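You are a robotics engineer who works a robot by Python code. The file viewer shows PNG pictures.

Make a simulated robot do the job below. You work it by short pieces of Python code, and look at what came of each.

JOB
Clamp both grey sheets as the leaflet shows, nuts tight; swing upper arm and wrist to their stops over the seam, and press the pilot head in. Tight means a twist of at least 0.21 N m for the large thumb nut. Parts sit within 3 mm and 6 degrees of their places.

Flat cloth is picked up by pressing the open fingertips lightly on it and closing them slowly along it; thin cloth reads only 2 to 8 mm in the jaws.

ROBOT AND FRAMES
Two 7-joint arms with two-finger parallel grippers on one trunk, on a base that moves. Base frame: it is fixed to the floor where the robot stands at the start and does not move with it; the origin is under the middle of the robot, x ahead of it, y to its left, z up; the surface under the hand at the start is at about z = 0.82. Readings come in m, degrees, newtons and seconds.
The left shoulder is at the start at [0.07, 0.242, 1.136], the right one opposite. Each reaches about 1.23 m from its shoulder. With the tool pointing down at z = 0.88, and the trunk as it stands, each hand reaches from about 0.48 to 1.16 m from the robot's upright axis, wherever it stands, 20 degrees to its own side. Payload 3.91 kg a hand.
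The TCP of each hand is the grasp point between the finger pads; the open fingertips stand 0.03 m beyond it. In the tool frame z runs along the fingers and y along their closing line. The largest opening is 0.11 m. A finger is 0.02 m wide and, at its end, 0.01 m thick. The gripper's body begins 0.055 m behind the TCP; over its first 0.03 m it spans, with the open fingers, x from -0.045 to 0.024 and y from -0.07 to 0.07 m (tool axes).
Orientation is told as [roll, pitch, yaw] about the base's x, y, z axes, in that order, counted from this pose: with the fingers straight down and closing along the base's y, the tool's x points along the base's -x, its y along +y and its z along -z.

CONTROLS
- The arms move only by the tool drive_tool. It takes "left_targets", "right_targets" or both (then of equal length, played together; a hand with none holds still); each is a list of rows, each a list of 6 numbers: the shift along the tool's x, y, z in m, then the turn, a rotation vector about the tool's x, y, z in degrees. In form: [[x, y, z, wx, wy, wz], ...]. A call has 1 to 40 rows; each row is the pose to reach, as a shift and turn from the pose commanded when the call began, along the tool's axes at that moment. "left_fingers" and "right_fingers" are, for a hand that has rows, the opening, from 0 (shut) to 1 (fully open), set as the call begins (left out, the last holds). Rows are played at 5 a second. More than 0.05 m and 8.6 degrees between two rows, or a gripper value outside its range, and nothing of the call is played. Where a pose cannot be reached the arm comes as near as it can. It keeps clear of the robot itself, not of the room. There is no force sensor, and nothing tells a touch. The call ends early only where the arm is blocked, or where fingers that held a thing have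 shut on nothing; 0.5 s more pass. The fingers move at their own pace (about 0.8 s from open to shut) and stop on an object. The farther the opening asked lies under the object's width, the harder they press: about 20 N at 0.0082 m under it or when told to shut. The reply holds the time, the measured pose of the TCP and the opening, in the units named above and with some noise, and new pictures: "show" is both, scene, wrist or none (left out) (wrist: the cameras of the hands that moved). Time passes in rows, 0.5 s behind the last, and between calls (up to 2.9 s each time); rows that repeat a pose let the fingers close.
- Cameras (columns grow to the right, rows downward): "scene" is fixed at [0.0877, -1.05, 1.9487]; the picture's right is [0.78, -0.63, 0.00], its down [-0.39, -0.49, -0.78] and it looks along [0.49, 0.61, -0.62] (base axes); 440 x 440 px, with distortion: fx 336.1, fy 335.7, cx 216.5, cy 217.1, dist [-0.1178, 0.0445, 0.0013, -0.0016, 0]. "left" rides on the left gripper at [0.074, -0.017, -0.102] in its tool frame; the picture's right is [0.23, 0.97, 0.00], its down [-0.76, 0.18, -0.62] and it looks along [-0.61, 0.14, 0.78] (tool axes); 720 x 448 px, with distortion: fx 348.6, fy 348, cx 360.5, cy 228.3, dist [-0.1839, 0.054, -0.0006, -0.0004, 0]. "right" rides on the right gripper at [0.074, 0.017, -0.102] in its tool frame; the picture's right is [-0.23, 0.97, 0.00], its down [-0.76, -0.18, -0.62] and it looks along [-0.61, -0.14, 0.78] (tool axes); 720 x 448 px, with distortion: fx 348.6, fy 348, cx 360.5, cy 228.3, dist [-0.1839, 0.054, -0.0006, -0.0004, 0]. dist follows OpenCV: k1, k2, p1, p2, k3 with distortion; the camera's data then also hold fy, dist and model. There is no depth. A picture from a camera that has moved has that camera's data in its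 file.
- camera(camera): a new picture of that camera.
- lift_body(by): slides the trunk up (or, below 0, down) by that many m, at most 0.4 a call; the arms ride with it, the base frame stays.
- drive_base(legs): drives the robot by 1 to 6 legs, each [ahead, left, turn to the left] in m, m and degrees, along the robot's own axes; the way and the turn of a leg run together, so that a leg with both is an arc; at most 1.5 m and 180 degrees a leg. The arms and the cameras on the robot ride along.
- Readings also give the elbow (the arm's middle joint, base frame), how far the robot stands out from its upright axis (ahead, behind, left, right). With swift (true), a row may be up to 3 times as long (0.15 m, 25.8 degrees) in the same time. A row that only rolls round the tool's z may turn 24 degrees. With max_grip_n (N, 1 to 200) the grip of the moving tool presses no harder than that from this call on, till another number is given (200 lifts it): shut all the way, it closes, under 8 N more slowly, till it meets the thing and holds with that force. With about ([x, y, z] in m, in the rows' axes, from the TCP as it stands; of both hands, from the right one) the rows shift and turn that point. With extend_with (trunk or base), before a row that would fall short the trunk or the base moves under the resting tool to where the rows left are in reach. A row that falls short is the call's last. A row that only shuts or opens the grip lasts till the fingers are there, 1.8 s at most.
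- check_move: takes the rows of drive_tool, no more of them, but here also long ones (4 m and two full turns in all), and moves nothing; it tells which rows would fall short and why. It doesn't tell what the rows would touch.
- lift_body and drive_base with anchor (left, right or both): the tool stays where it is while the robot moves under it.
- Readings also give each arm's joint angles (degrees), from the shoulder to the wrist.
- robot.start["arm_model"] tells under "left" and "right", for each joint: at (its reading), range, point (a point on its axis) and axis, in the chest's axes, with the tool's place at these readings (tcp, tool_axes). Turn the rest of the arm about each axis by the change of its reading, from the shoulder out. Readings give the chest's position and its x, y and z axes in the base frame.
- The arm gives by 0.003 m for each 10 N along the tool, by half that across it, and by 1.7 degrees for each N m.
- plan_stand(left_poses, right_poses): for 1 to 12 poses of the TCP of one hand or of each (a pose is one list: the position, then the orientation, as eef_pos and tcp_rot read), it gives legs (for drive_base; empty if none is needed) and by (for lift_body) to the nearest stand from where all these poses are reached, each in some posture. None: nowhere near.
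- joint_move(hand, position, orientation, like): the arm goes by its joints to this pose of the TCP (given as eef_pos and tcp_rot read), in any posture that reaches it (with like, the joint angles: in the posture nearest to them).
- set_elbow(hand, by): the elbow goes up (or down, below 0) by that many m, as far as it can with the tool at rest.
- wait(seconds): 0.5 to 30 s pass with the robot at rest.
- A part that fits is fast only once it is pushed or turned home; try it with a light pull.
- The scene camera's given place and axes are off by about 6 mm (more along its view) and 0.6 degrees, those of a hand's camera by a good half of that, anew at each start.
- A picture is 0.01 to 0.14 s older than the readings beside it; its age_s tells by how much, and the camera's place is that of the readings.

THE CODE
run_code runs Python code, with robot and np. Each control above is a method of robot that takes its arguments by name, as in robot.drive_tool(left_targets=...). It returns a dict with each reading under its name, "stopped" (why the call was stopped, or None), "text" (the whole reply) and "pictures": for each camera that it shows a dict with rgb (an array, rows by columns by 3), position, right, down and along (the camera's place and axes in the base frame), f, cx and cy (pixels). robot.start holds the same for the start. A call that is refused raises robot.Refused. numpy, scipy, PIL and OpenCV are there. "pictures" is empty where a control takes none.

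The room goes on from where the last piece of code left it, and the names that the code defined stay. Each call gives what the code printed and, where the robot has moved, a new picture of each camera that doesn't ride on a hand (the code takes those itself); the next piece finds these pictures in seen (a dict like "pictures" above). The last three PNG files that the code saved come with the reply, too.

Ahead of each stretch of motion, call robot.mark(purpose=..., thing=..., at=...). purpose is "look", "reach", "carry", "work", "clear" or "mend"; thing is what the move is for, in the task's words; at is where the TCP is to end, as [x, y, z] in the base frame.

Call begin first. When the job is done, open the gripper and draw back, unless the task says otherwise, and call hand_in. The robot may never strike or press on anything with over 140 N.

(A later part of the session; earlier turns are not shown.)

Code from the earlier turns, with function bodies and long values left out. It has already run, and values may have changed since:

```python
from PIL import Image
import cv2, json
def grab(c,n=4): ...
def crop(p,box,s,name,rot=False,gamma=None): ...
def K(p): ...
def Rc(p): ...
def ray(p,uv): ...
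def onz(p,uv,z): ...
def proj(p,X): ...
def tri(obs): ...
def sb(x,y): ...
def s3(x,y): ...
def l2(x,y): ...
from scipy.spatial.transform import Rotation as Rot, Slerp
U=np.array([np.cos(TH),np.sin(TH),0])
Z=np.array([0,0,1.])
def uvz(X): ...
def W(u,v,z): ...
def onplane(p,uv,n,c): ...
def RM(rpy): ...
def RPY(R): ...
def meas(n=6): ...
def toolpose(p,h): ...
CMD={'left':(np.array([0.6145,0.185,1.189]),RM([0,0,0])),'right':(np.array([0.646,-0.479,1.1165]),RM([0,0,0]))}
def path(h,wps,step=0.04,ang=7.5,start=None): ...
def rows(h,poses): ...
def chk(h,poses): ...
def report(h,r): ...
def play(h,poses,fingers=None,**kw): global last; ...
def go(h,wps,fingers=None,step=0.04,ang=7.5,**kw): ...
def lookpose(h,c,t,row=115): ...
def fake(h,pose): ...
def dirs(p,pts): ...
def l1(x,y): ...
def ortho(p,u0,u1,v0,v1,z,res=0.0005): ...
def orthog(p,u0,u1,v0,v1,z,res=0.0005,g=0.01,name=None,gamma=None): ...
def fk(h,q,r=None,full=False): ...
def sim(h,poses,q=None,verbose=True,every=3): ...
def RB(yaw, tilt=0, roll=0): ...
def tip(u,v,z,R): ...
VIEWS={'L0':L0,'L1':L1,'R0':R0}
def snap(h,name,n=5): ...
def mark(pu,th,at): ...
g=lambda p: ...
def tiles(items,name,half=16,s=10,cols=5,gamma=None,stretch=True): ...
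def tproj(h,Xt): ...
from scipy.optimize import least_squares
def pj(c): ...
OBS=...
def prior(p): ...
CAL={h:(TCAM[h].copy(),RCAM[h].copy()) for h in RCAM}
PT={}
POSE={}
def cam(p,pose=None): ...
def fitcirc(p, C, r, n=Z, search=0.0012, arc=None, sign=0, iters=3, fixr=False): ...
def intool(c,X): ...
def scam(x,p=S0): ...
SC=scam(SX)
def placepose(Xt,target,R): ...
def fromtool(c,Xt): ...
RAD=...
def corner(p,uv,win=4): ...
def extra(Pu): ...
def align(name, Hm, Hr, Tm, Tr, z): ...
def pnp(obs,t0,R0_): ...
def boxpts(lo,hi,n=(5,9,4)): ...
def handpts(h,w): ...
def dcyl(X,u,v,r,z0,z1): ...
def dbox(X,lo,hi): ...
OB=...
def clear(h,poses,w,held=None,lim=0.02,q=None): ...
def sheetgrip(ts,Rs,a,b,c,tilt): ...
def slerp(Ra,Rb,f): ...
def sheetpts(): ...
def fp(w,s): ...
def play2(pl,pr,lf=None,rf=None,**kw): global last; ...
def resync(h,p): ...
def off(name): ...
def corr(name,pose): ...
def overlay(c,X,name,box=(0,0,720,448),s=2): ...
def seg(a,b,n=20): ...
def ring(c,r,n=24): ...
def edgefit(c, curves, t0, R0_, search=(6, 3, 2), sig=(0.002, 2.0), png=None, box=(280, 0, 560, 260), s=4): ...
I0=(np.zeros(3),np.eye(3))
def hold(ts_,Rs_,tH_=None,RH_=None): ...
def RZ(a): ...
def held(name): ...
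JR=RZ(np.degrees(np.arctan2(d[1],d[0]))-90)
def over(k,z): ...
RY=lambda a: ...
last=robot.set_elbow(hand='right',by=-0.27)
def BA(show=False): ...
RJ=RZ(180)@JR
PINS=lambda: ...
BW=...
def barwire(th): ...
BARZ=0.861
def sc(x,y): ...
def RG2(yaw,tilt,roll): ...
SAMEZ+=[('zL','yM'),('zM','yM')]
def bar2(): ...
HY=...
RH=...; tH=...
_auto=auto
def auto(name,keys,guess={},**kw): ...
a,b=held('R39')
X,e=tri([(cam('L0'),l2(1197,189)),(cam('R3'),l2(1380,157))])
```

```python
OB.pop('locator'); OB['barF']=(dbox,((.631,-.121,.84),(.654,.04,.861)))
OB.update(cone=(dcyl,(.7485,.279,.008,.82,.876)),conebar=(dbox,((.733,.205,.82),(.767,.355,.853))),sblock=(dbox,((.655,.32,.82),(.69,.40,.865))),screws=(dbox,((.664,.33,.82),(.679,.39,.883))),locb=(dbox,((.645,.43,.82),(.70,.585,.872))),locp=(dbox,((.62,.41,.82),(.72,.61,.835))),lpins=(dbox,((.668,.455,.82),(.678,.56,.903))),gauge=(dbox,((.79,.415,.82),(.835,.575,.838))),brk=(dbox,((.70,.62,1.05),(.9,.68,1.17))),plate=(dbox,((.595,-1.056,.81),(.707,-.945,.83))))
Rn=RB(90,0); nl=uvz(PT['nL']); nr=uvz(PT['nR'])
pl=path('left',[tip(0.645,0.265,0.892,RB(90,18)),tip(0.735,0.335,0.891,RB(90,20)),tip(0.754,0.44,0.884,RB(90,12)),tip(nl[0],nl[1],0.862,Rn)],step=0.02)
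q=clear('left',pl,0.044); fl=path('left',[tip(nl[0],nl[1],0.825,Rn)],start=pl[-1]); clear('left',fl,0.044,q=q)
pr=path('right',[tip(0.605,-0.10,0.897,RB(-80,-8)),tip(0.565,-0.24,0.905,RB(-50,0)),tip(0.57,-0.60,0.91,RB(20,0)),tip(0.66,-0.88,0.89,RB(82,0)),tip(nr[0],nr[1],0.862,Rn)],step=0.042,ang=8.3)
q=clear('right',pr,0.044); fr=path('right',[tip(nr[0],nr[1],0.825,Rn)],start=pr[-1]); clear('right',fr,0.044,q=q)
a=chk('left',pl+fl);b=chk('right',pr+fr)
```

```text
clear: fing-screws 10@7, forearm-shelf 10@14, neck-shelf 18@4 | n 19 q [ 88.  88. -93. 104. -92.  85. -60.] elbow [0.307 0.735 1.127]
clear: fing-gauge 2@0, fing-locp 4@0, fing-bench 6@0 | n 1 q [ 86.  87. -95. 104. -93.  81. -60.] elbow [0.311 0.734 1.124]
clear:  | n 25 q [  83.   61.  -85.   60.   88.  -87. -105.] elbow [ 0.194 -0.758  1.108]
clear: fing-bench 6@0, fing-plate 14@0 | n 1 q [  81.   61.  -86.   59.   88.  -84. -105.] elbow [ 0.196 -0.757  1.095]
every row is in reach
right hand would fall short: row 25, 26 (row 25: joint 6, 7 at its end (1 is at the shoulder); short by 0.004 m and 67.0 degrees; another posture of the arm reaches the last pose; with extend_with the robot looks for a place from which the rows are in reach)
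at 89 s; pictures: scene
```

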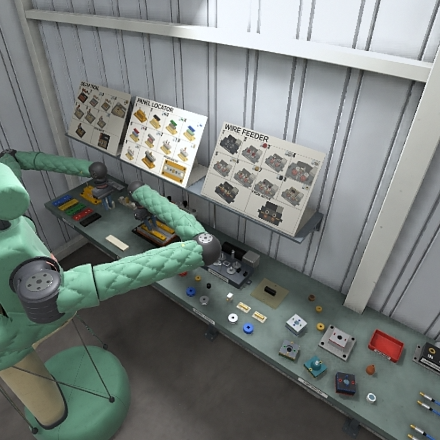

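```python
def rows(h,poses):
    p0,R0_=CMD[h]; out=[]; prev=np.zeros(3)
    for p,R in poses:
        rv=Rot.from_matrix(R0_.T@R).as_rotvec(degrees=True); n=np.linalg.norm(rv)
        if n>1e-6: rv=min([rv,rv-360*rv/n,rv+360*rv/n],key=lambda c:np.linalg.norm(c-prev))
        prev=rv; out.append([float(x) for x in list(R0_.T@(p-p0))+list(rv)])
    return out
b=chk('right',pr+fr)
if 'every row' in b['text']:
    mark('reach','large thumb nuts',fl[-1][0])
    play2(pl,pr,lf=0.39,rf=0.39)
    L11=snap('left','L11'); crop(L11,(0,0,720,448),2,'a.png')
    R41=snap('right','R41'); crop(R41,(0,0,720,448),2,'c.png')
```

```text
every row is in reach
t 94.8 stopped None uvz [0.7541 0.5173 0.8907] rot [0.0, 0.3, 103.4] err mm [-2.  -1.9 -1.3] deg [-0.29 -0.07  0.2 ] w 0.0429 q [83.6, 88.6, -88.9, 104.9, -91.5, 84.2, -60.4] elbow [0.2984 0.7324 1.1303] chest z 1.1355
t 94.8 stopped None uvz [ 0.6672 -0.9211  0.893 ] rot [-0.2, 0.1, 103.0] err mm [ 0.7 -0.2  1. ] deg [-0.05 -0.22 -0.2 ] w 0.043 q [83.1, 62.3, -83.9, 62.0, 87.2, -87.9, -103.4] elbow [ 0.1834 -0.765   1.1079] chest z 1.1355
L11 cam-derived minus cmd mm [-0.5  1.4 -1.8] [-0.14 -0.06  0.1 ]
R41 cam-derived minus cmd mm [0.6 1.3 0.7] [ 0.05 -0.21 -0.29]
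at 95 s; pictures: scene, a.png, c.png
```

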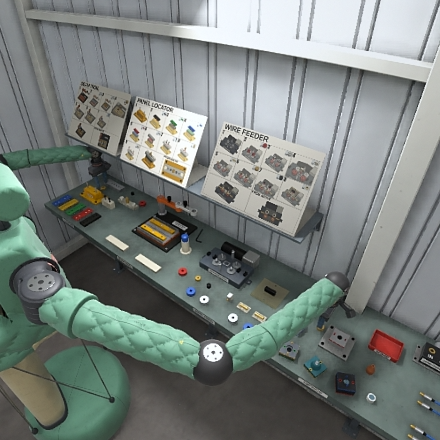

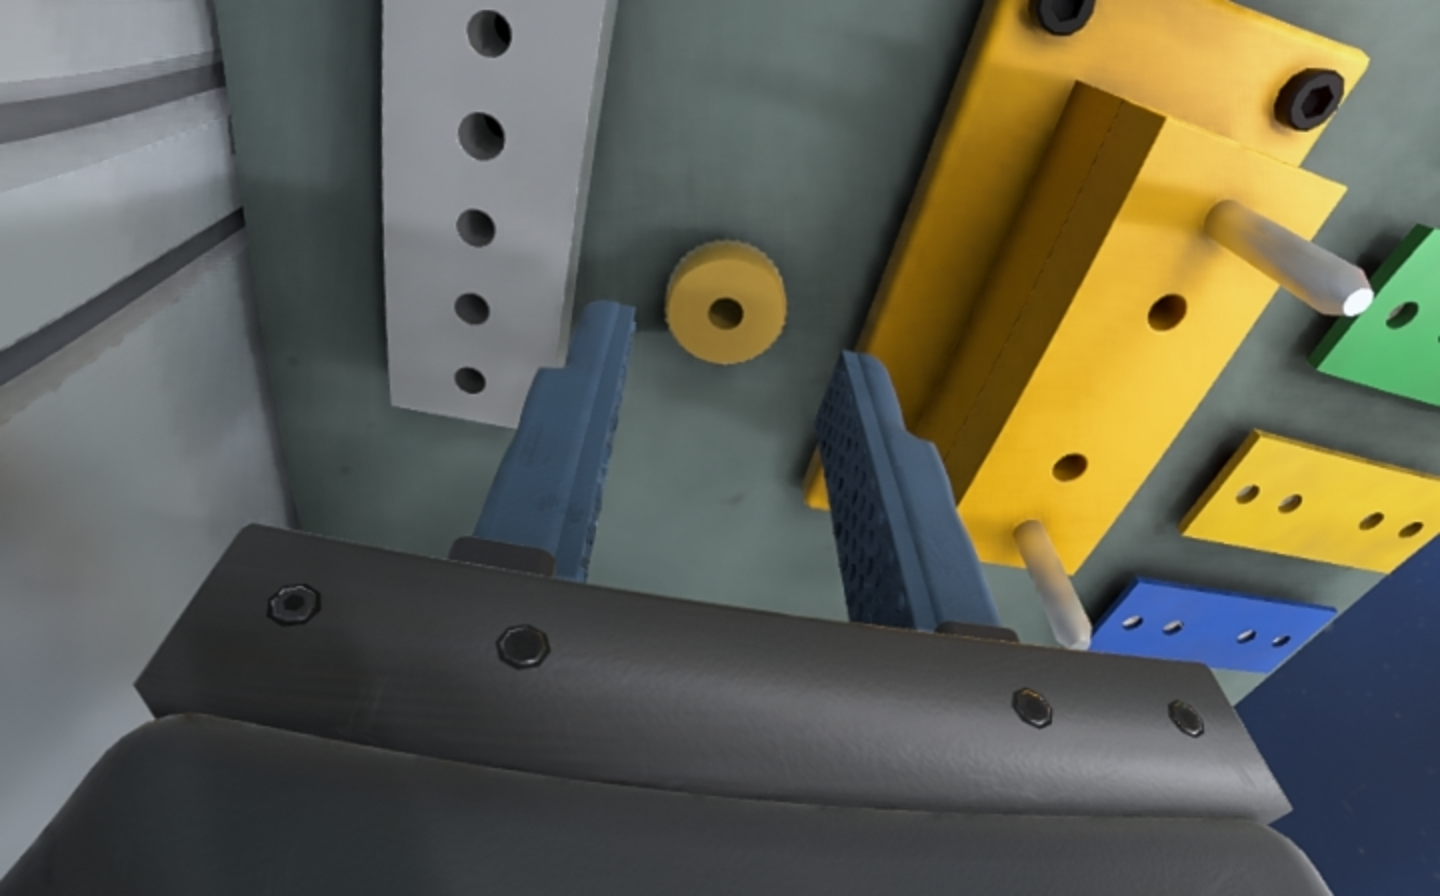

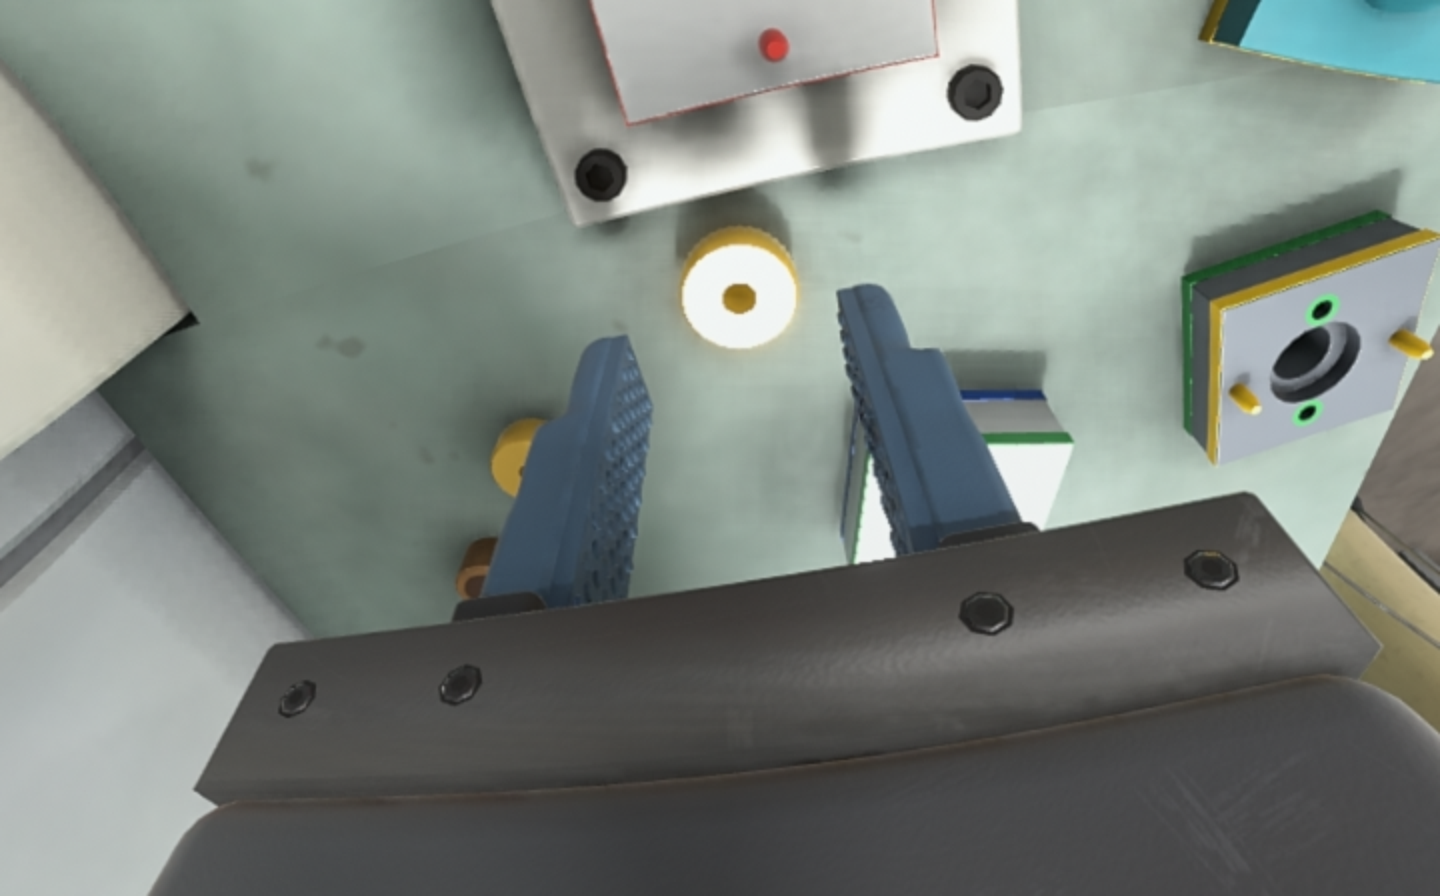

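```python
OBS['L0']['nL']=(663.3,145.5); SAMEZ.append(('nL','nR'))
auto('L11',['nL'],{'nL':l2(726,313)}); auto('R41',['nR'],{'nR':l2(739,298)}); BA(['nL','nR'])
for n_,k in [('L11','nL'),('R41','nR')]: print('rim',fitcirc(cam(n_),PT[k],0.015,arc=(0,180))[1])
def ng(k): return (np.array([PT[k][0],PT[k][1],PT[k][2]-0.009+0.03]),Rn)
play2(path('left',[corr('L11',ng('nL'))],step=0.012),path('right',[corr('R41',ng('nR'))],step=0.012))
L12=snap('left','L12');R42=snap('right','R42'); auto('L12',['nL']); auto('R42',['nR']); BA(['nL','nR'])
NH={}
for h,n_,k in [('left','L12','nL'),('right','R42','nR')]:
    t,R=POSE[n_]; NH[h]=(R.T@(PT[k]-t),R.T@Z); print(h,NH[h])
if all(abs(NH[h][0][0])<0.003 and abs(NH[h][0][1])<0.004 and 0.019<NH[h][0][2]<0.0235 for h in NH):
    play2([CMD['left']],[CMD['right']],lf=0,rf=0)
    L13=snap('left','L13');R43=snap('right','R43')
    Image.fromarray(np.hstack([cv2.resize(p['rgb'][100:260,280:460],None,fx=4.5,fy=4.5,interpolation=cv2.INTER_CUBIC) for p in (L13,R43)])).save('a.png')
```

```text
nL [362.5 156.5] d [ 0.8 -1. ] r 4.32
nR [369.2 148.9] d [-0.3  1.4] r 4.15
cost 37.6 big {}
nL [0.756  0.5183 0.8366]
nR [ 0.6667 -0.9207  0.8366]
rim 0.014649792703918387
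rim 0.014040091423476824
t 95.9 stopped None uvz [0.7561 0.5174 0.8585] rot [0.0, 0.3, 103.4] err mm [-0.9 -1.1 -0.3] deg [-0.46 -0.12  0.32] w 0.0429 q [81.3, 88.1, -90.0, 104.3, -92.4, 81.0, -60.3] elbow [0.2999 0.7338 1.1256] chest z 1.1356
t 95.9 stopped None uvz [ 0.667  -0.9209  0.8598] rot [0.1, 0.0, 103.5] err mm [0.8 0.1 2.8] deg [-0.03 -0.07  0.1 ] w 0.043 q [81.6, 61.8, -85.5, 61.1, 87.9, -85.2, -104.2] elbow [ 0.1887 -0.7651  1.099 ] chest z 1.1356
L12 cam-derived minus cmd mm [-0.3  0.3  0.3] [-0.34 -0.18  0.26]
R42 cam-derived minus cmd mm [0.8 0.8 1.3] [ 0.03 -0.16  0.04]
nL [365.2 192. ] d [-0.5 -1.5] r 4.27
nR [372.8 184.9] d [2.6 0.3] r 4.17
cost 38.3 big {}
nL [0.7561 0.5182 0.8365]
nR [ 0.6665 -0.9206  0.8365]
left (array([0.0002, 0.0002, 0.0225]), array([ 0.0028, -0.0006, -1.    ]))
right (array([-0.0003,  0.0011,  0.0221]), array([-0.0004,  0.0011, -1.    ]))
t 96.9 stopped None uvz [0.7563 0.5178 0.8582] rot [0.1, 0.3, 103.4] err mm [-0.7 -0.7 -0.6] deg [-0.48 -0.02  0.32] w 0.0285 q [81.2, 88.0, -89.9, 104.2, -92.3, 81.1, -60.4] elbow [0.2999 0.7331 1.1294] chest z 1.1357
t 96.9 stopped None uvz [ 0.6683 -0.9211  0.8583] rot [0.1, 0.0, 103.5] err mm [ 2.1 -0.2  1.3] deg [-0.03 -0.07  0.1 ] w 0.0286 q [81.6, 61.8, -85.5, 61.2, 87.9, -85.2, -104.1] elbow [ 0.186  -0.7679  1.0959] chest z 1.1357
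L13 cam-derived minus cmd mm [-0.1  0.7  0. ] [-0.39 -0.08  0.24]
R43 cam-derived minus cmd mm [-0.1 -0.4  1.8] [ 0.04 -0.03  0.07]
at 97 s; pictures: scene, b.png, a.png
```

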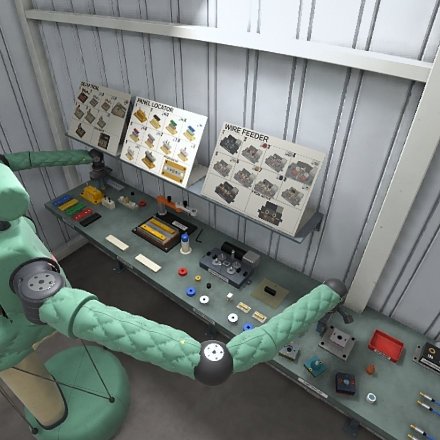

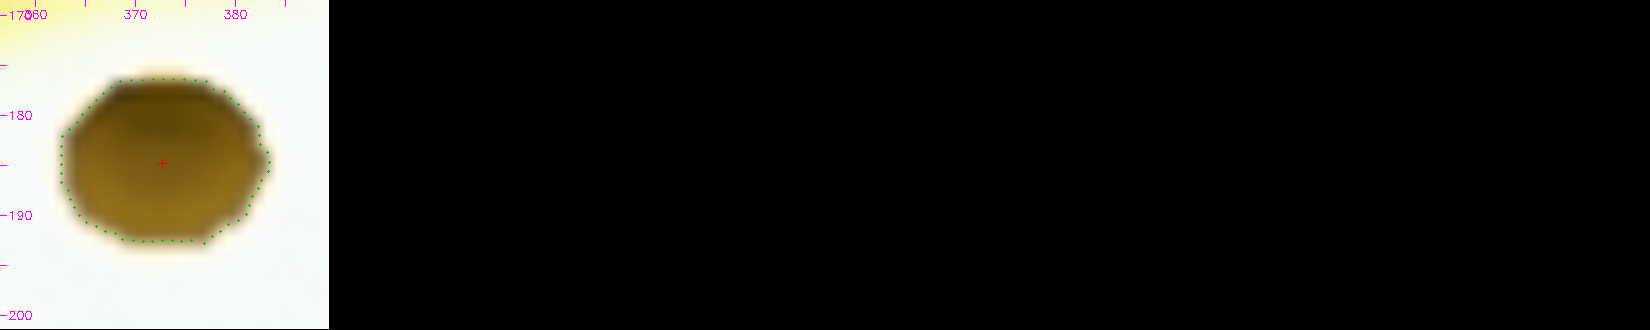

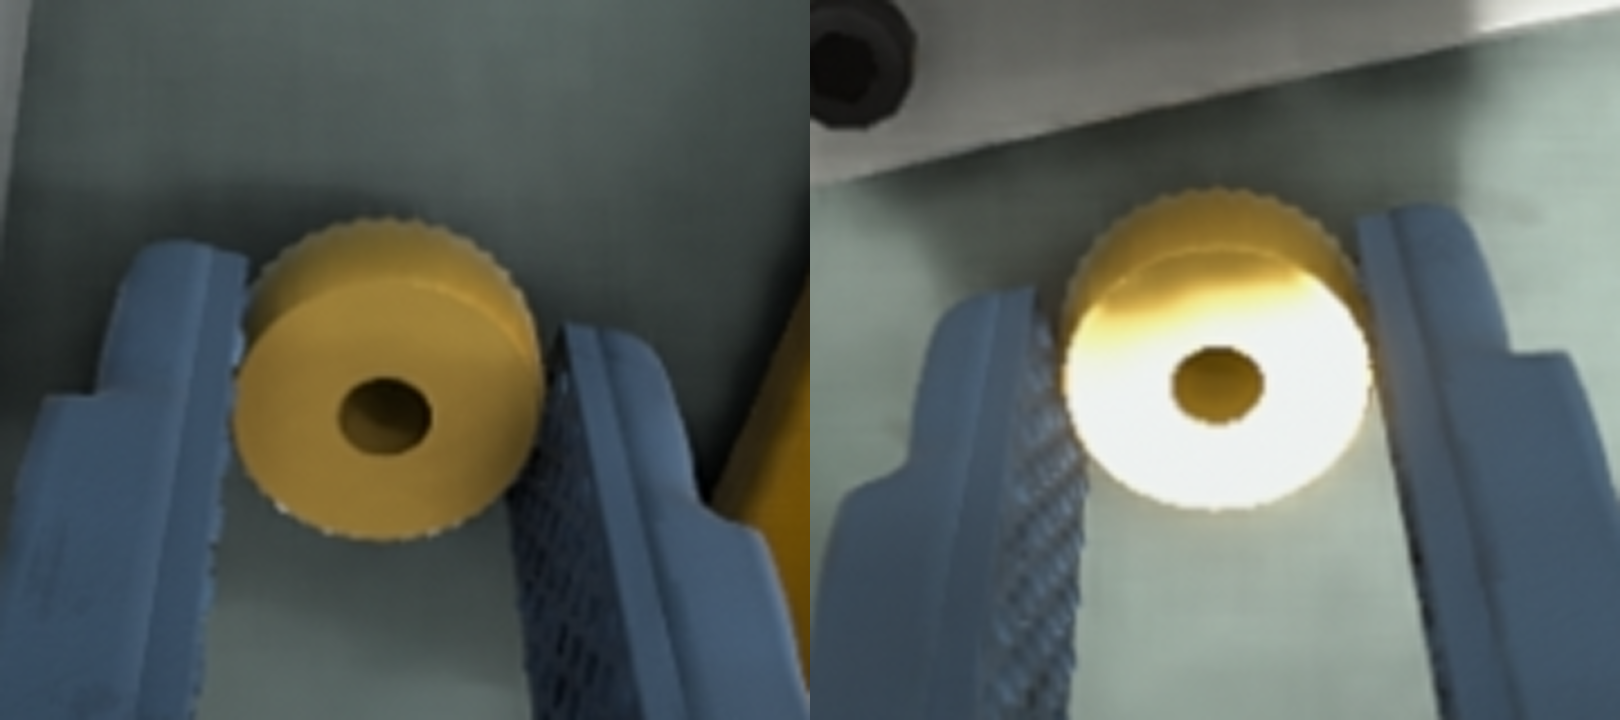

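```python
def nutin(p,h):
    c=cam(p,I0); C,r_,e=fitcirc(c,NH[h][0],0.0043,n=NH[h][1],search=0.0016); return C,r_
_fit=fitcirc
for h,p in [('left',L13),('right',R43)]:
    C,r_=nutin(p,h); NH[h]=(C,NH[h][1]); print(h,C,r_)
NUTP=np.vstack([ring((0,0,z),r_) for z,r_ in [(.022,.015),(.034,.015),(.04,.009)]])
pl=path('left',[tip(nl[0],nl[1]-0.003,0.862,Rn)+(0.013,),tip(0.754,0.44,0.886,RB(90,12)),tip(0.735,0.335,0.894,RB(90,20)),tip(0.645,0.255,0.897,RB(100,18)),tip(0.60,0.13,0.90,RB(180,5)),tip(0.628,-0.022,0.889,RB(258,0))],step=0.032,ang=8.3)
q=clear('left',pl[1:],0.029,held=NUTP)
pr=path('right',[tip(nr[0],nr[1]+0.002,0.862,Rn)+(0.013,),tip(0.66,-0.885,0.895,RB(98,0)),tip(0.57,-0.60,0.915,RB(160,0)),tip(0.56,-0.33,0.905,RB(205,0))],step=0.025,ang=8.3)
clear('right',pr[1:],0.029,held=NUTP)
a=chk('left',pl);b=chk('right',pr)
if 'every row' in a['text'] and 'every row' in b['text']:
    mark('carry','large thumb nuts',over('sF',0.9005))
    play2(pl,pr)
    L14=snap('left','L14'); crop(L14,(0,0,720,448),2,'a.png'); print(nutin(L14,'left'))
    auto('L14',['sF','sB','pFL','pBL','pBR']); BA()
    print([l for l in last['text'].split('\n') if 'allow' in l])
```

```text
left [0.0001 0.0002 0.0225] 0.004292938033342237
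right [-0.0002  0.      0.022 ] 0.004190183257442954
clear: forearm-shelf 9@4, fing-screws 14@9, held-flF 14@32, neck-shelf 14@10, held-sF 15@32, fing-gauge 16@0, held-pFL 18@30, held-barF 18@32, fing-locp 20@0 | n 33 q [ 84.  45. -86. 123. -94.  92. 169.] elbow [0.599 0.477 1.094]
clear: held-plate 19@0, held-white 20@2 | n 27 q [  85.   53.  -86.  124.   88.  -92. -148.] elbow [ 0.261 -0.731  1.111]
every row is in reach
every row is in reach
t 104.3 stopped None uvz [ 0.6271 -0.022   0.9213] rot [0.2, -0.5, -88.9] err mm [-0.9  0.   2.3] deg [-0.5  -0.21 -0.1 ] w 0.0285 q [87.5, 46.1, -89.6, 124.9, -92.7, 89.3, 169.9] elbow [0.5975 0.4817 1.1194] chest z 1.1348
t 104.3 stopped None uvz [ 0.5604 -0.3308  0.9373] rot [-0.1, -0.1, -141.7] err mm [ 0.4 -0.8  2.3] deg [0.02 0.14 0.1 ] w 0.0286 q [86.2, 53.6, -85.8, 125.4, 88.4, -92.1, -146.6] elbow [ 0.2603 -0.734   1.1189] chest z 1.1348
L14 cam-derived minus cmd mm [-1.  -0.2  1.6] [-0.56 -0.12 -0.07]
(array([0.0001, 0.0002, 0.0225]), np.float64(0.00427183219314201))
sF [392.7 191.7] d [0.5 0.2] r 3.21
sB [504.3 195.3] d [0.4 1.2] r 3.01
pFL [402.   73.4] d [0.9 1.5] r 2.14
pBL [534.5  81.9] d [0.9 1.5] r 2.23
pBR [478.3 271.6] d [0.3 0.8] r 2.26
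cost 40.7 big {}
["left joints allow a turn about the tool's z of: [340.0, 0.0]", "right joints allow a turn about the tool's z of: [320.0, -20.0]"]
at 104 s; pictures: scene, a.png, b.png
```

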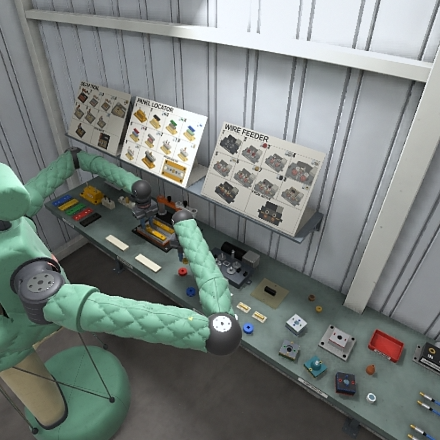

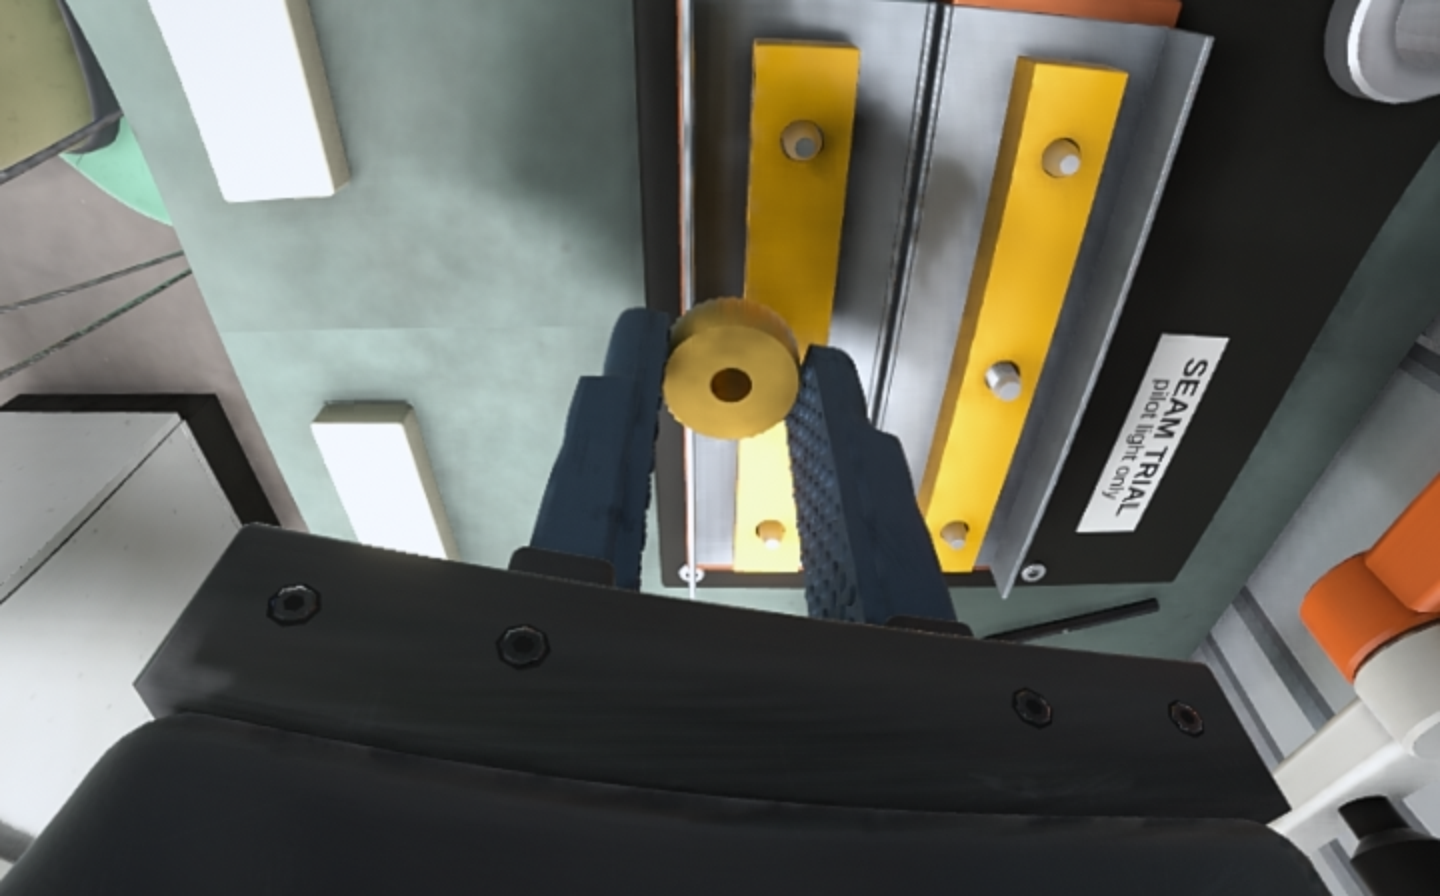

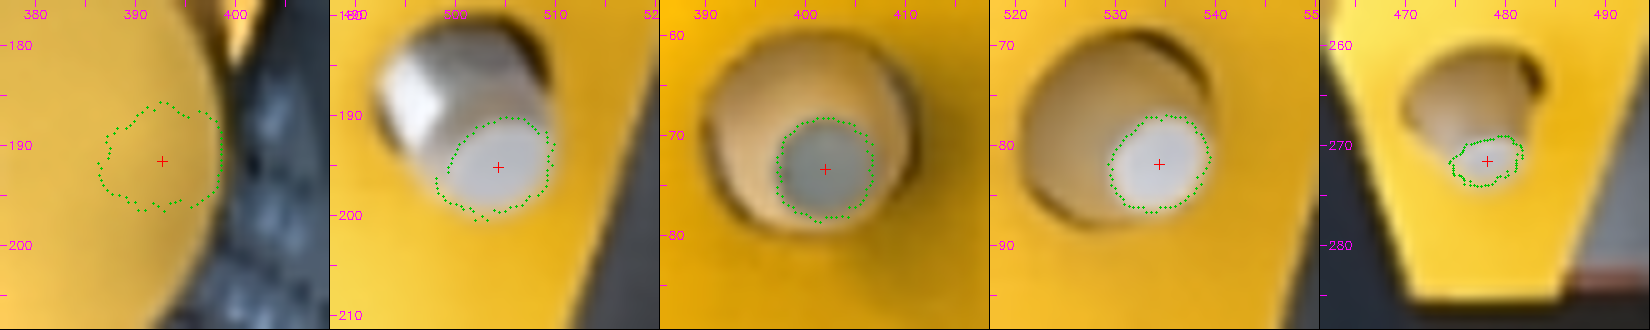

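```python
del OBS['L14']['sF']; BA()
def nutpose(h,k,ztop,yaw):
    R=RB(yaw,0); n=R@NH[h][1]; R=Rot.from_rotvec(np.cross(n,Z)).as_matrix()@R
    return (over(k,ztop)-R@NH[h][0],R)
def visible(name,keys,w=0.03):
    # drop points hidden by the fingers, the held nut or the gripper body
    c=cam(name); h=c['hand']; t,R=POSE.get(name) or prior(VIEWS[name]); out=[]
    for k in keys:
        uv=proj(c,PT[k])[0]
        if not(10<uv[0]<710 and 8<uv[1]<440) or (PT[k]-c['position'])@c['along']<0.03: continue
        S=(seg(c['position'],PT[k],200)-t)@R; m=0.004*np.linspace(0.2,1,200)
        hid=((np.abs(S[:,0])<.011+m)&(np.abs(S[:,1])<w/2+.015+m)&(S[:,2]<.03+m))|((S[:,0]<.025+m)&(np.abs(S[:,1])<.056+m)&(S[:,2]<-.055+m))|((np.hypot(S[:,0],S[:,1])<.015+m)&(S[:,2]>.02)&(S[:,2]<.04))
        if not hid.any(): out.append(k)
    return out
JK=['sF','sB','pFL','pFR','pBL','pBR','FR','FL','BR','BL']
def loc(name,keys=None,png='b.png',skip=()):
    # locate one view on the fixed jig model
    p=VIEWS[name]; h=p['hand']; t0,R0_=prior(p); POSE.pop(name,None)
    keys=[k for k in (keys or visible(name,JK)) if k not in skip]
    for it in range(2):
        c=cam(name); uv=[];its=[];ks=[]
        for k in keys:
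            try: C,r_,e=fitcirc(c,PT[k],RAD[k],search=min(0.0014,RAD[k]*0.35))
            except Exception: continue
            its.append((c,proj(c,C)[0],e))
            if abs(r_/RAD[k]-1)<0.13: uv.append(proj(c,C)[0]);ks.append(k)
        if not ks: POSE[name]=(t0,R0_); print('no features'); return
        ps=lambda x:(t0+x[:3],Rot.from_rotvec(x[3:]).as_matrix()@R0_)
        s=least_squares(lambda x:np.r_[(proj(cam(p,ps(x)),[PT[k] for k in ks])-uv).ravel()/0.3,x[:3]/0.001,x[3:]/np.radians(0.15)],np.zeros(6),x_scale=1e-3,loss='soft_l1',f_scale=2)
        POSE[name]=ps(s.x)
    print(name,'loc',ks,'max res px',round(np.abs(s.fun[:-6]).max()*0.3,2))
    if png: tiles(its,png,half=14,s=8,cols=7)
def nutstate(name,k):
    p=VIEWS[name]; h=p['hand']; t,R=POSE[name]; C,r_=nutin(p,h)
    X=t+R@NH[h][0]; print('nut top z',round(X[2],4),'offset mm',np.round(uvz(X-PT[k])[:2]*1000,2),'tilt',np.round(np.degrees(uvz(R@NH[h][1])[:2]),2),'in-hand shift mm',np.round((C-NH[h][0])*1000,2),'true-cmd',np.round(uvz(off(name))*1000,1)); return X
YL=258
go('left',[corr('L14',nutpose('left','sF',0.889,YL))],step=0.01)
L15=snap('left','L15'); loc('L15'); X=nutstate('L15','sF')
if np.linalg.norm((X-PT['sF'])[:2])>0.0008:
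    go('left',[corr('L15',nutpose('left','sF',0.8875,YL))])
    L15=snap('left','L15'); loc('L15'); X=nutstate('L15','sF')
```

```text
cost 38.7 big {}
t 105.9 stopped None uvz [ 0.6415 -0.04    0.9114] rot [-0.3, 0.3, -88.8] err mm [-1.6  0.7  1.2] deg [-0.31  0.15 -0.04] w 0.0285 q [87.0, 43.5, -90.0, 121.9, -93.2, 89.8, 169.6] elbow [0.6067 0.4608 1.1164] chest z 1.1347
L15 cam-derived minus cmd mm [-1.9 -0.2  1.5] [-0.38  0.12  0.01]
L15 loc ['sB', 'pFL', 'pBL', 'BR'] max res px 0.13
nut top z 0.889 offset mm [-1.06 -0.18] tilt [ 0.2  -0.24] in-hand shift mm [ 0.07 -0.03  0.  ] true-cmd [-2.1  0.1  1.3]
t 106.4 stopped None uvz [ 0.6421 -0.0423  0.9112] rot [0.0, 0.3, -88.8] err mm [-2.  -1.9  2.5] deg [-0.12  0.1   0.01] w 0.0285 q [86.9, 43.6, -89.9, 121.8, -93.5, 89.5, 169.5] elbow [0.6078 0.457  1.1104] chest z 1.1348
L15 cam-derived minus cmd mm [-1.1 -1.3  2. ] [-0.35  0.03  0.01]
L15 loc ['sB', 'pFL', 'pBL', 'BR'] max res px 0.11
nut top z 0.8883 offset mm [ 0.6 -0.1] tilt [-0.14 -0.01] in-hand shift mm [ 0.05 -0.03  0.  ] true-cmd [-1.5  0.   2.1]
at 106 s; pictures: scene, b.png
```

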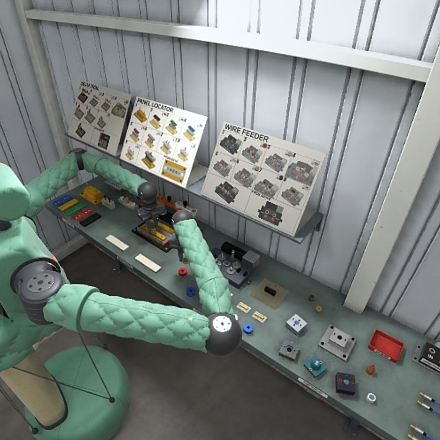

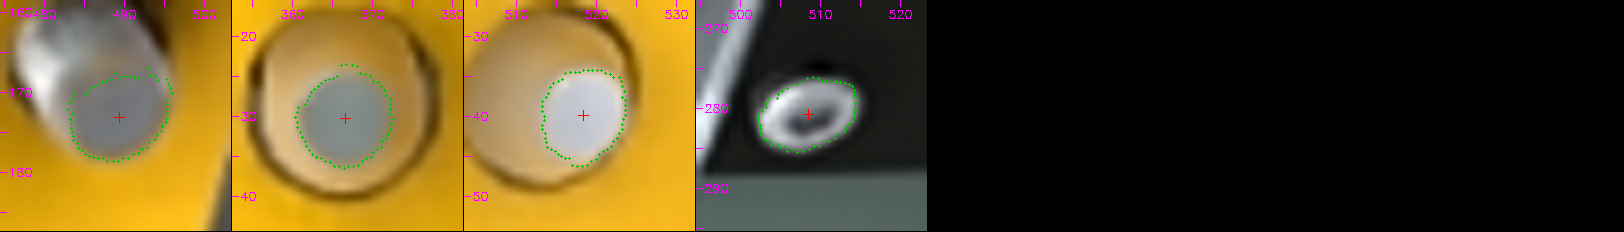

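```python
mark('work','large thumb nut',over('sF',0.9005))
go('left',[corr('L15',nutpose('left','sF',0.8818,YL))],step=0.0022)
L16=snap('left','L16'); loc('L16'); X=nutstate('L16','sF')
crop(L16,(240,0,600,300),4,'a.png')
```

```text
t 107.2 stopped None uvz [ 0.6419 -0.0405  0.9054] rot [0.1, 0.2, -88.8] err mm [-1.7 -0.2  3.2] deg [-0.18 -0.14  0.07] w 0.0288 q [86.5, 43.6, -90.1, 121.9, -94.1, 89.2, 169.6] elbow [0.6053 0.4596 1.1114] chest z 1.1348
L16 cam-derived minus cmd mm [-0.8 -0.4  4.1] [-0.33 -0.12  0.11]
L16 loc ['sB', 'pFL', 'pBL', 'BR'] max res px 0.23
nut top z 0.8831 offset mm [ 0.05 -0.45] tilt [-0.16  0.07] in-hand shift mm [ 0.11 -0.05  0.  ] true-cmd [-1.6 -0.4  3.4]
at 107 s; pictures: scene, b.png, a.png
```

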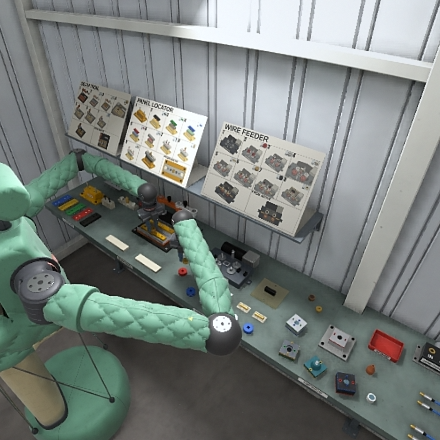

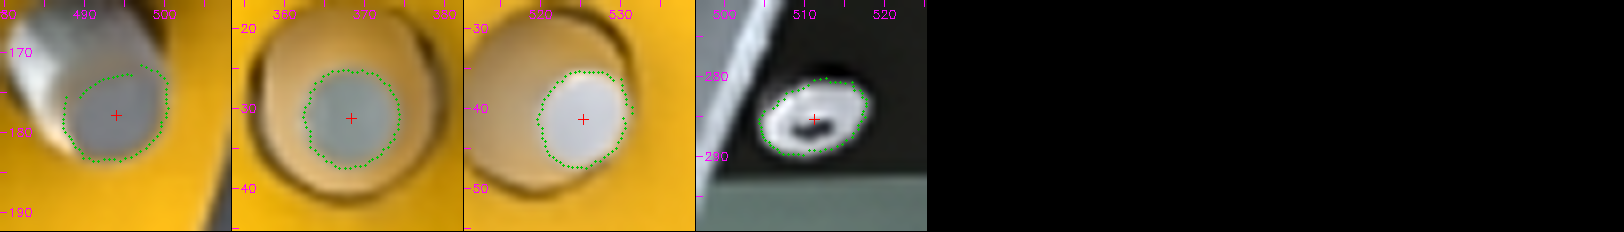

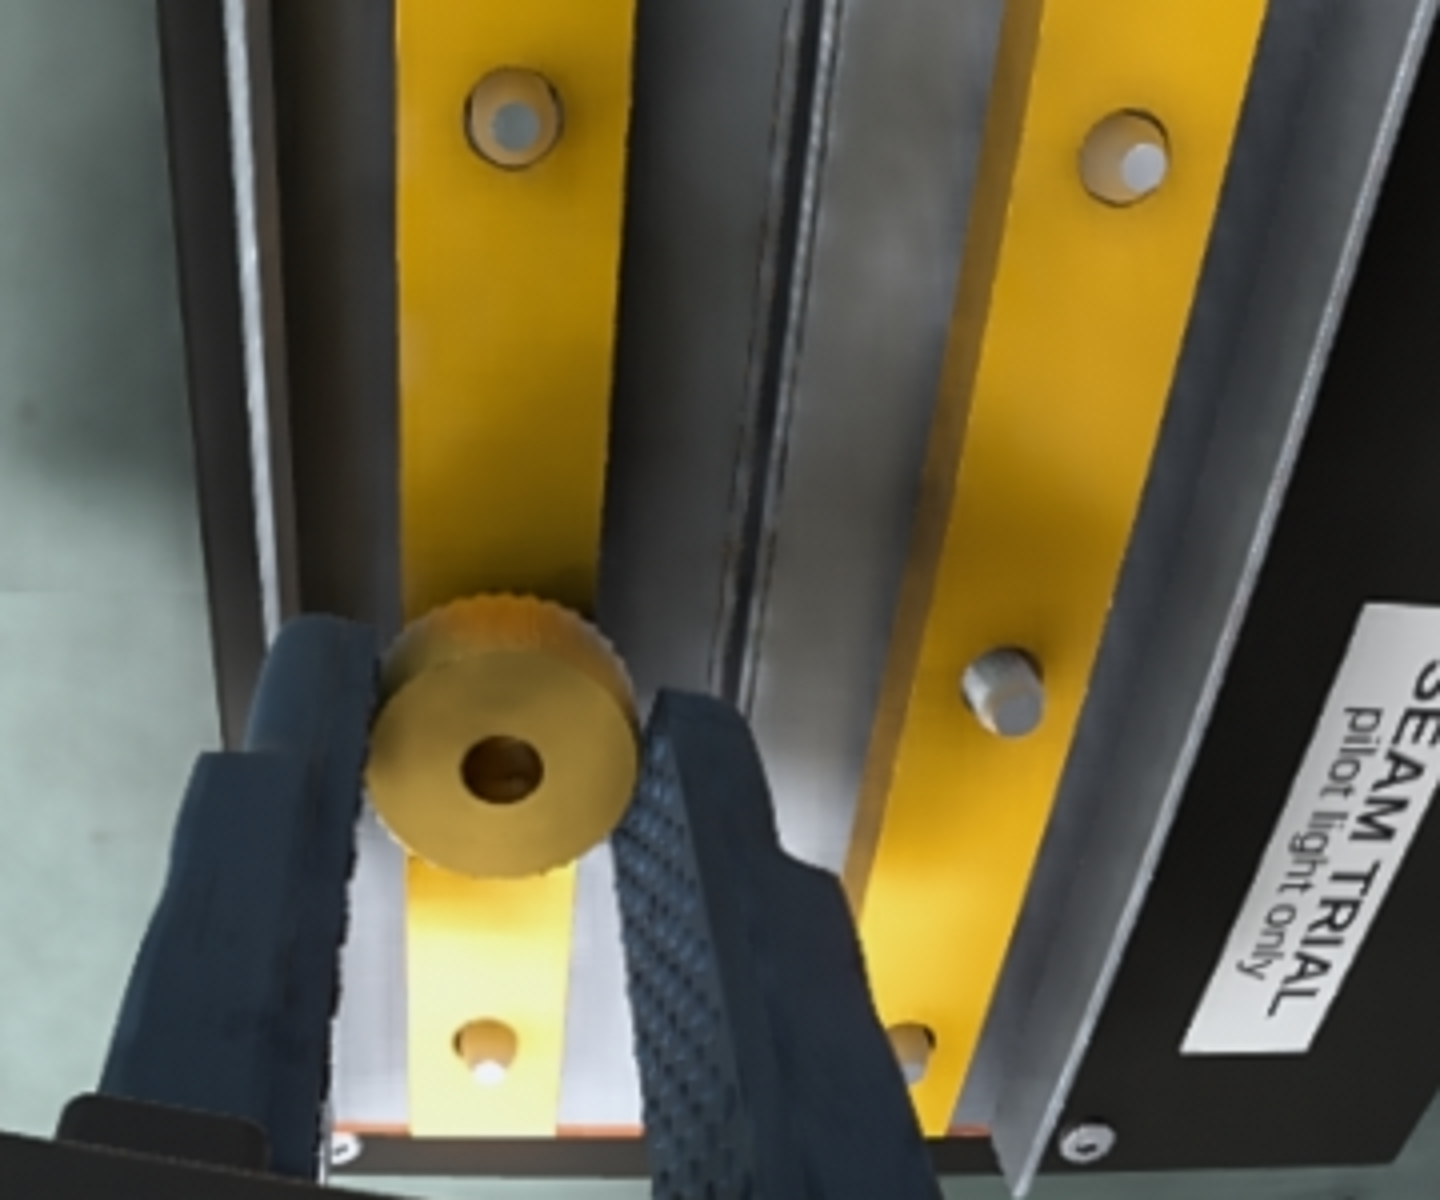

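```python
def turnposes(h,deg,dz=0.0,dxy=np.zeros(3),step=22):
    p,R=CMD[h]; n=int(np.ceil(abs(deg)/step))
    return [(p+(Z*dz+dxy)*i/n,R@RZ(deg*i/n)) for i in range(1,n+1)]
def knurl(p,h):
    c=cam(p,I0); th=np.radians(np.arange(-65,65,0.25))+np.arctan2(CAL[h][0][1],CAL[h][0][0]); zs=np.arange(-0.003,0.017,0.0002)
    X=NH[h][0]+np.stack([0.0147*np.cos(th)[None]+0*zs[:,None],0.0147*np.sin(th)[None]+0*zs[:,None],zs[:,None]+0*th[None]],2)
    uv=proj(c,X.reshape(-1,3)).reshape(len(zs),len(th),2).astype(np.float32)
    a=cv2.remap(p['rgb'],uv[...,0],uv[...,1],cv2.INTER_CUBIC).astype(np.float32)
    return a
def knurls(ps,h,name):
    ims=[]
    for p in ps:
        a=knurl(p,h); hp=a-cv2.GaussianBlur(a,(0,0),sigmaX=14,sigmaY=0.1)
        ims.append(np.hstack([np.clip(a*1.3,0,255),np.clip(128+hp*9,0,255)]).astype(np.uint8))
    Image.fromarray(cv2.resize(np.vstack(ims),None,fx=1.3,fy=1.0)).save(name)
print('tool z',uvz(CMD['left'][1][:,2]),'true',uvz(POSE['L16'][1][:,2]))
clear('left',turnposes('left',335),0.036)
play('left',turnposes('left',168,dz=-0.0017))
L17=snap('left','L17'); loc('L17'); X=nutstate('L17','sF')
play('left',turnposes('left',168,dz=-0.0008))
L18=snap('left','L18'); loc('L18'); X=nutstate('L18','sF')
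knurls([L15,L16,L17,L18],'left','a.png'); crop(L18,(240,0,600,300),3,'c.png')
```

```text
tool z [ 0.0008  0.0066 -1.    ] true [ 0.0028  0.0016 -1.    ]
clear: fing-flF 7@13, fing-barF 11@4, upper-shelf 13@15, fing-sF 14@4, forearm-shelf 16@15 | n 16 q [  91.   43.  -96.  120.  -92.   85. -166.] elbow [0.613 0.456 1.136]
t 109.3 stopped None uvz [ 0.6415 -0.0413  0.9049] rot [-0.2, -0.4, 103.7] err mm [-2.1 -0.9  4.4] deg [ 0.06 -0.15  0.57] w 0.0282 q [89.4, 43.4, -93.5, 121.7, -92.9, 87.2, 2.0] elbow [0.6082 0.4612 1.1297] chest z 1.1356
L17 cam-derived minus cmd mm [-0.9 -0.   4.7] [0.13 0.02 0.63]
L17 loc ['sB', 'pFR', 'pBL'] max res px 0.3
nut top z 0.8821 offset mm [-0.05  0.23] tilt [-0.1  -0.72] in-hand shift mm [-0.02 -0.04 -0.  ] true-cmd [-1.2  0.2  4.1]
t 111.4 stopped None uvz [ 0.6438 -0.0408  0.9044] rot [0.1, -0.1, -64.9] err mm [ 0.2 -0.4  4.7] deg [-0.43 -0.18 -0.03] w 0.0282 q [90.8, 43.4, -95.3, 121.7, -92.5, 85.4, -166.5] elbow [0.6046 0.4585 1.1368] chest z 1.135
L18 cam-derived minus cmd mm [ 0.1 -0.4  4.5] [-0.59 -0.18  0.16]
L18 loc ['sB', 'pFL', 'pBL', 'BL'] max res px 0.31
nut top z 0.8818 offset mm [-0.13 -0.23] tilt [-0.14  0.39] in-hand shift mm [-0.06 -0.07 -0.  ] true-cmd [-1.7 -0.1  4.7]
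at 111 s; pictures: scene, b.png, a.png, c.png
```

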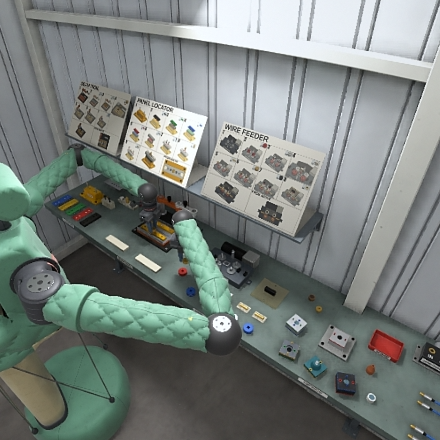

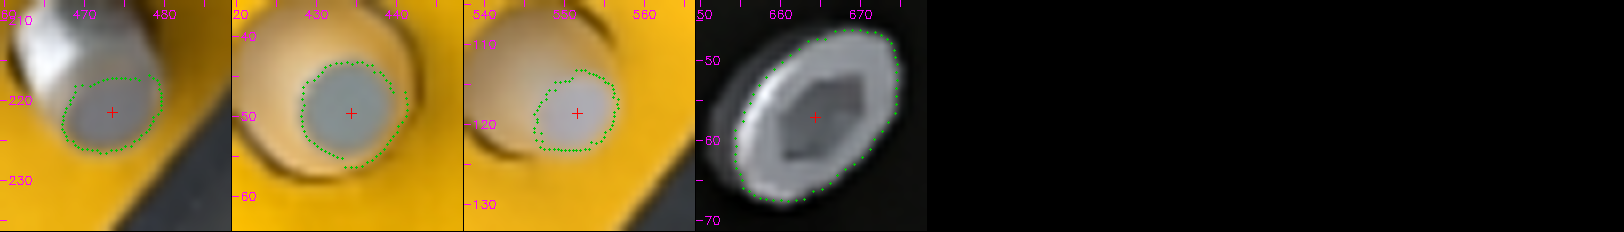

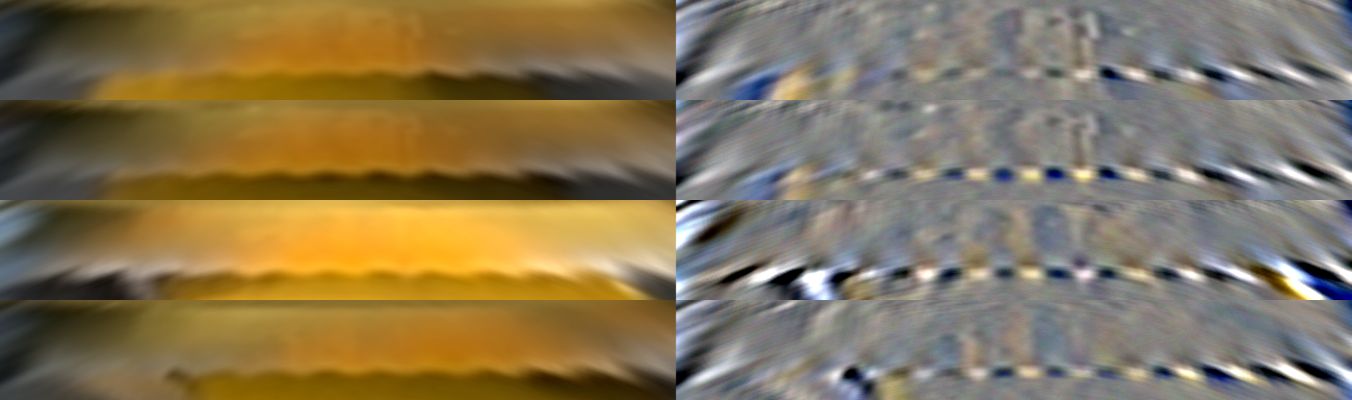

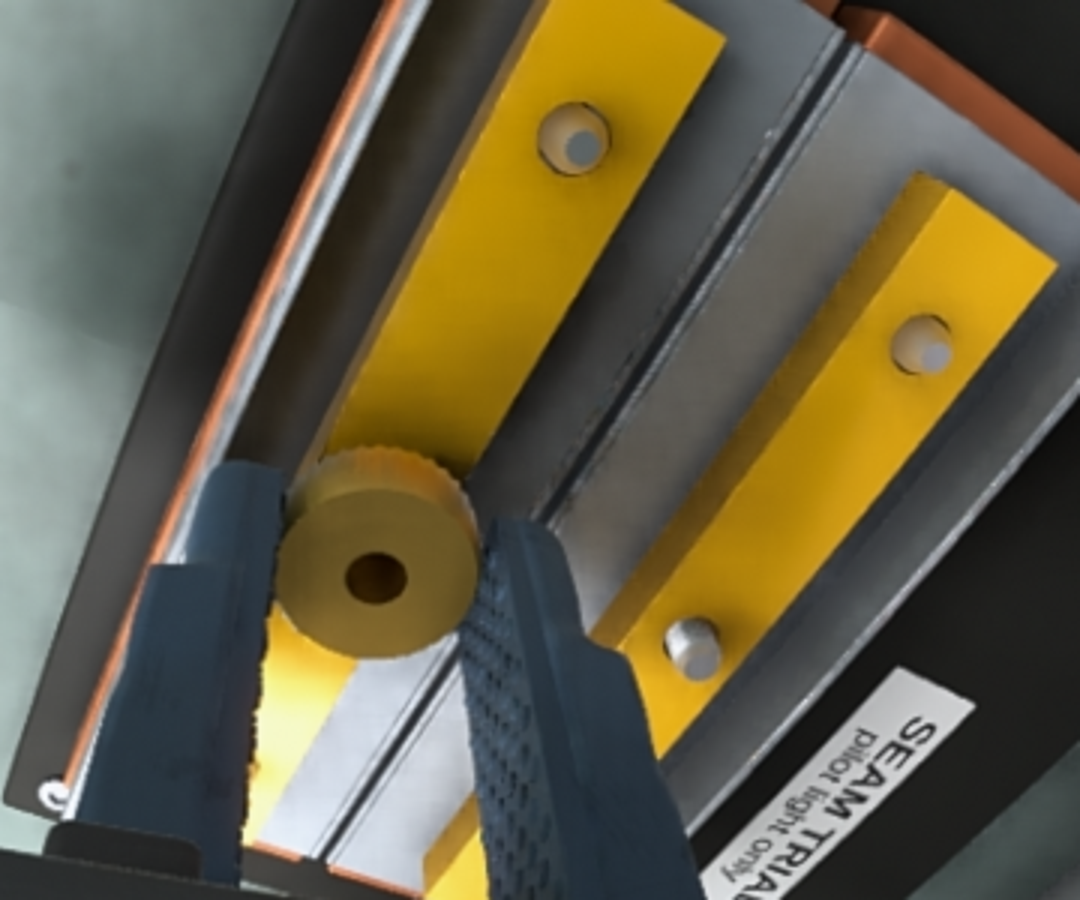

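```python
def kphase(p,h):
    a=knurl(p,h)[55:92,110:410]; top=cv2.GaussianBlur(a[:6].mean(0)[None],(0,0),20)[0]; bot=cv2.GaussianBlur(a[-6:].mean(0)[None],(0,0),20)[0]
    d=top-bot; e=(((a-bot)*d).sum(2)/((d*d).sum(1)+30)).sum(0); e=e-cv2.GaussianBlur(e[None],(0,0),20)[0]
    z=(e*np.hanning(len(e))*np.exp(2j*np.pi*np.arange(len(e))*0.25/10)).sum()
    return round(float(np.degrees(np.angle(z))/36),2),round(float(abs(z))/75,2)
print([kphase(p,'left') for p in (L13,L14,L15,L16,L17,L18)])
KN={'left':[L18],'right':[]}; cnt=[100]
def look(h,k):
    cnt[0]+=1; n=h[0].upper()+str(cnt[0]); p=snap(h,n,4); loc(n); X=nutstate(n,k); KN[h].append(p); print('knurl',kphase(p,h)); return n,X
def windback(h,k,deg,dz):
    play(h,[CMD[h]]+turnposes(h,-deg,dz=dz,step=23.5),fingers=0.335)
    return look(h,k)
def stroke(h,k,deg,first=True,dxy=np.zeros(3)):
    play(h,([CMD[h]] if first else [])+turnposes(h,deg,dz=-0.00125*deg/360,dxy=dxy),fingers=0)
    return look(h,k)
n,X=windback('left','sF',334,0.0022)
if np.linalg.norm((X-PT['sF'])[:2])<0.002:
    n,X=stroke('left','sF',334)
knurls(KN['left'],'left','a.png')
```

```text
[(0.45, 2.08), (1.08, 4.96), (0.85, 1.17), (0.61, 2.25), (0.73, 2.84), (0.52, 1.89)]
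t 115.4 stopped None uvz [ 0.6417 -0.0414  0.9042] rot [-0.1, 0.1, -90.8] err mm [-1.9 -1.   2.3] deg [-0.28  0.06  0.07] w 0.0364 q [86.5, 43.5, -90.5, 121.8, -94.1, 88.8, 167.5] elbow [0.6087 0.4612 1.1137] chest z 1.1383
L101 cam-derived minus cmd mm [-1.3 -1.   3.4] [-0.36 -0.08 -0.01]
L101 loc ['sB', 'pFL', 'pBL', 'BR'] max res px 0.34
nut top z 0.882 offset mm [-0.51 -0.65] tilt [0.05 0.01] in-hand shift mm [0.42 0.39 0.  ] true-cmd [-2.  -0.6  2.6]
knurl (-3.05, 1.97)
t 119.5 stopped None uvz [ 0.643  -0.0411  0.9016] rot [0.3, -0.2, -65.0] err mm [-0.6 -0.7  0.9] deg [-0.43 -0.4  -0.13] w 0.0286 q [90.9, 43.5, -95.7, 121.9, -92.9, 85.2, -166.5] elbow [0.6081 0.4612 1.1397] chest z 1.1379
L102 cam-derived minus cmd mm [-0.2 -1.1  1.8] [-0.45 -0.33 -0.05]
L102 loc ['sB', 'pFL', 'pBL', 'BL'] max res px 0.31
nut top z 0.8802 offset mm [ 0.13 -0.24] tilt [-0.28  0.38] in-hand shift mm [-0.36  0.04 -0.  ] true-cmd [-1.5 -0.1  2. ]
knurl (3.6, 1.93)
at 119 s; pictures: scene, b.png, a.png
```

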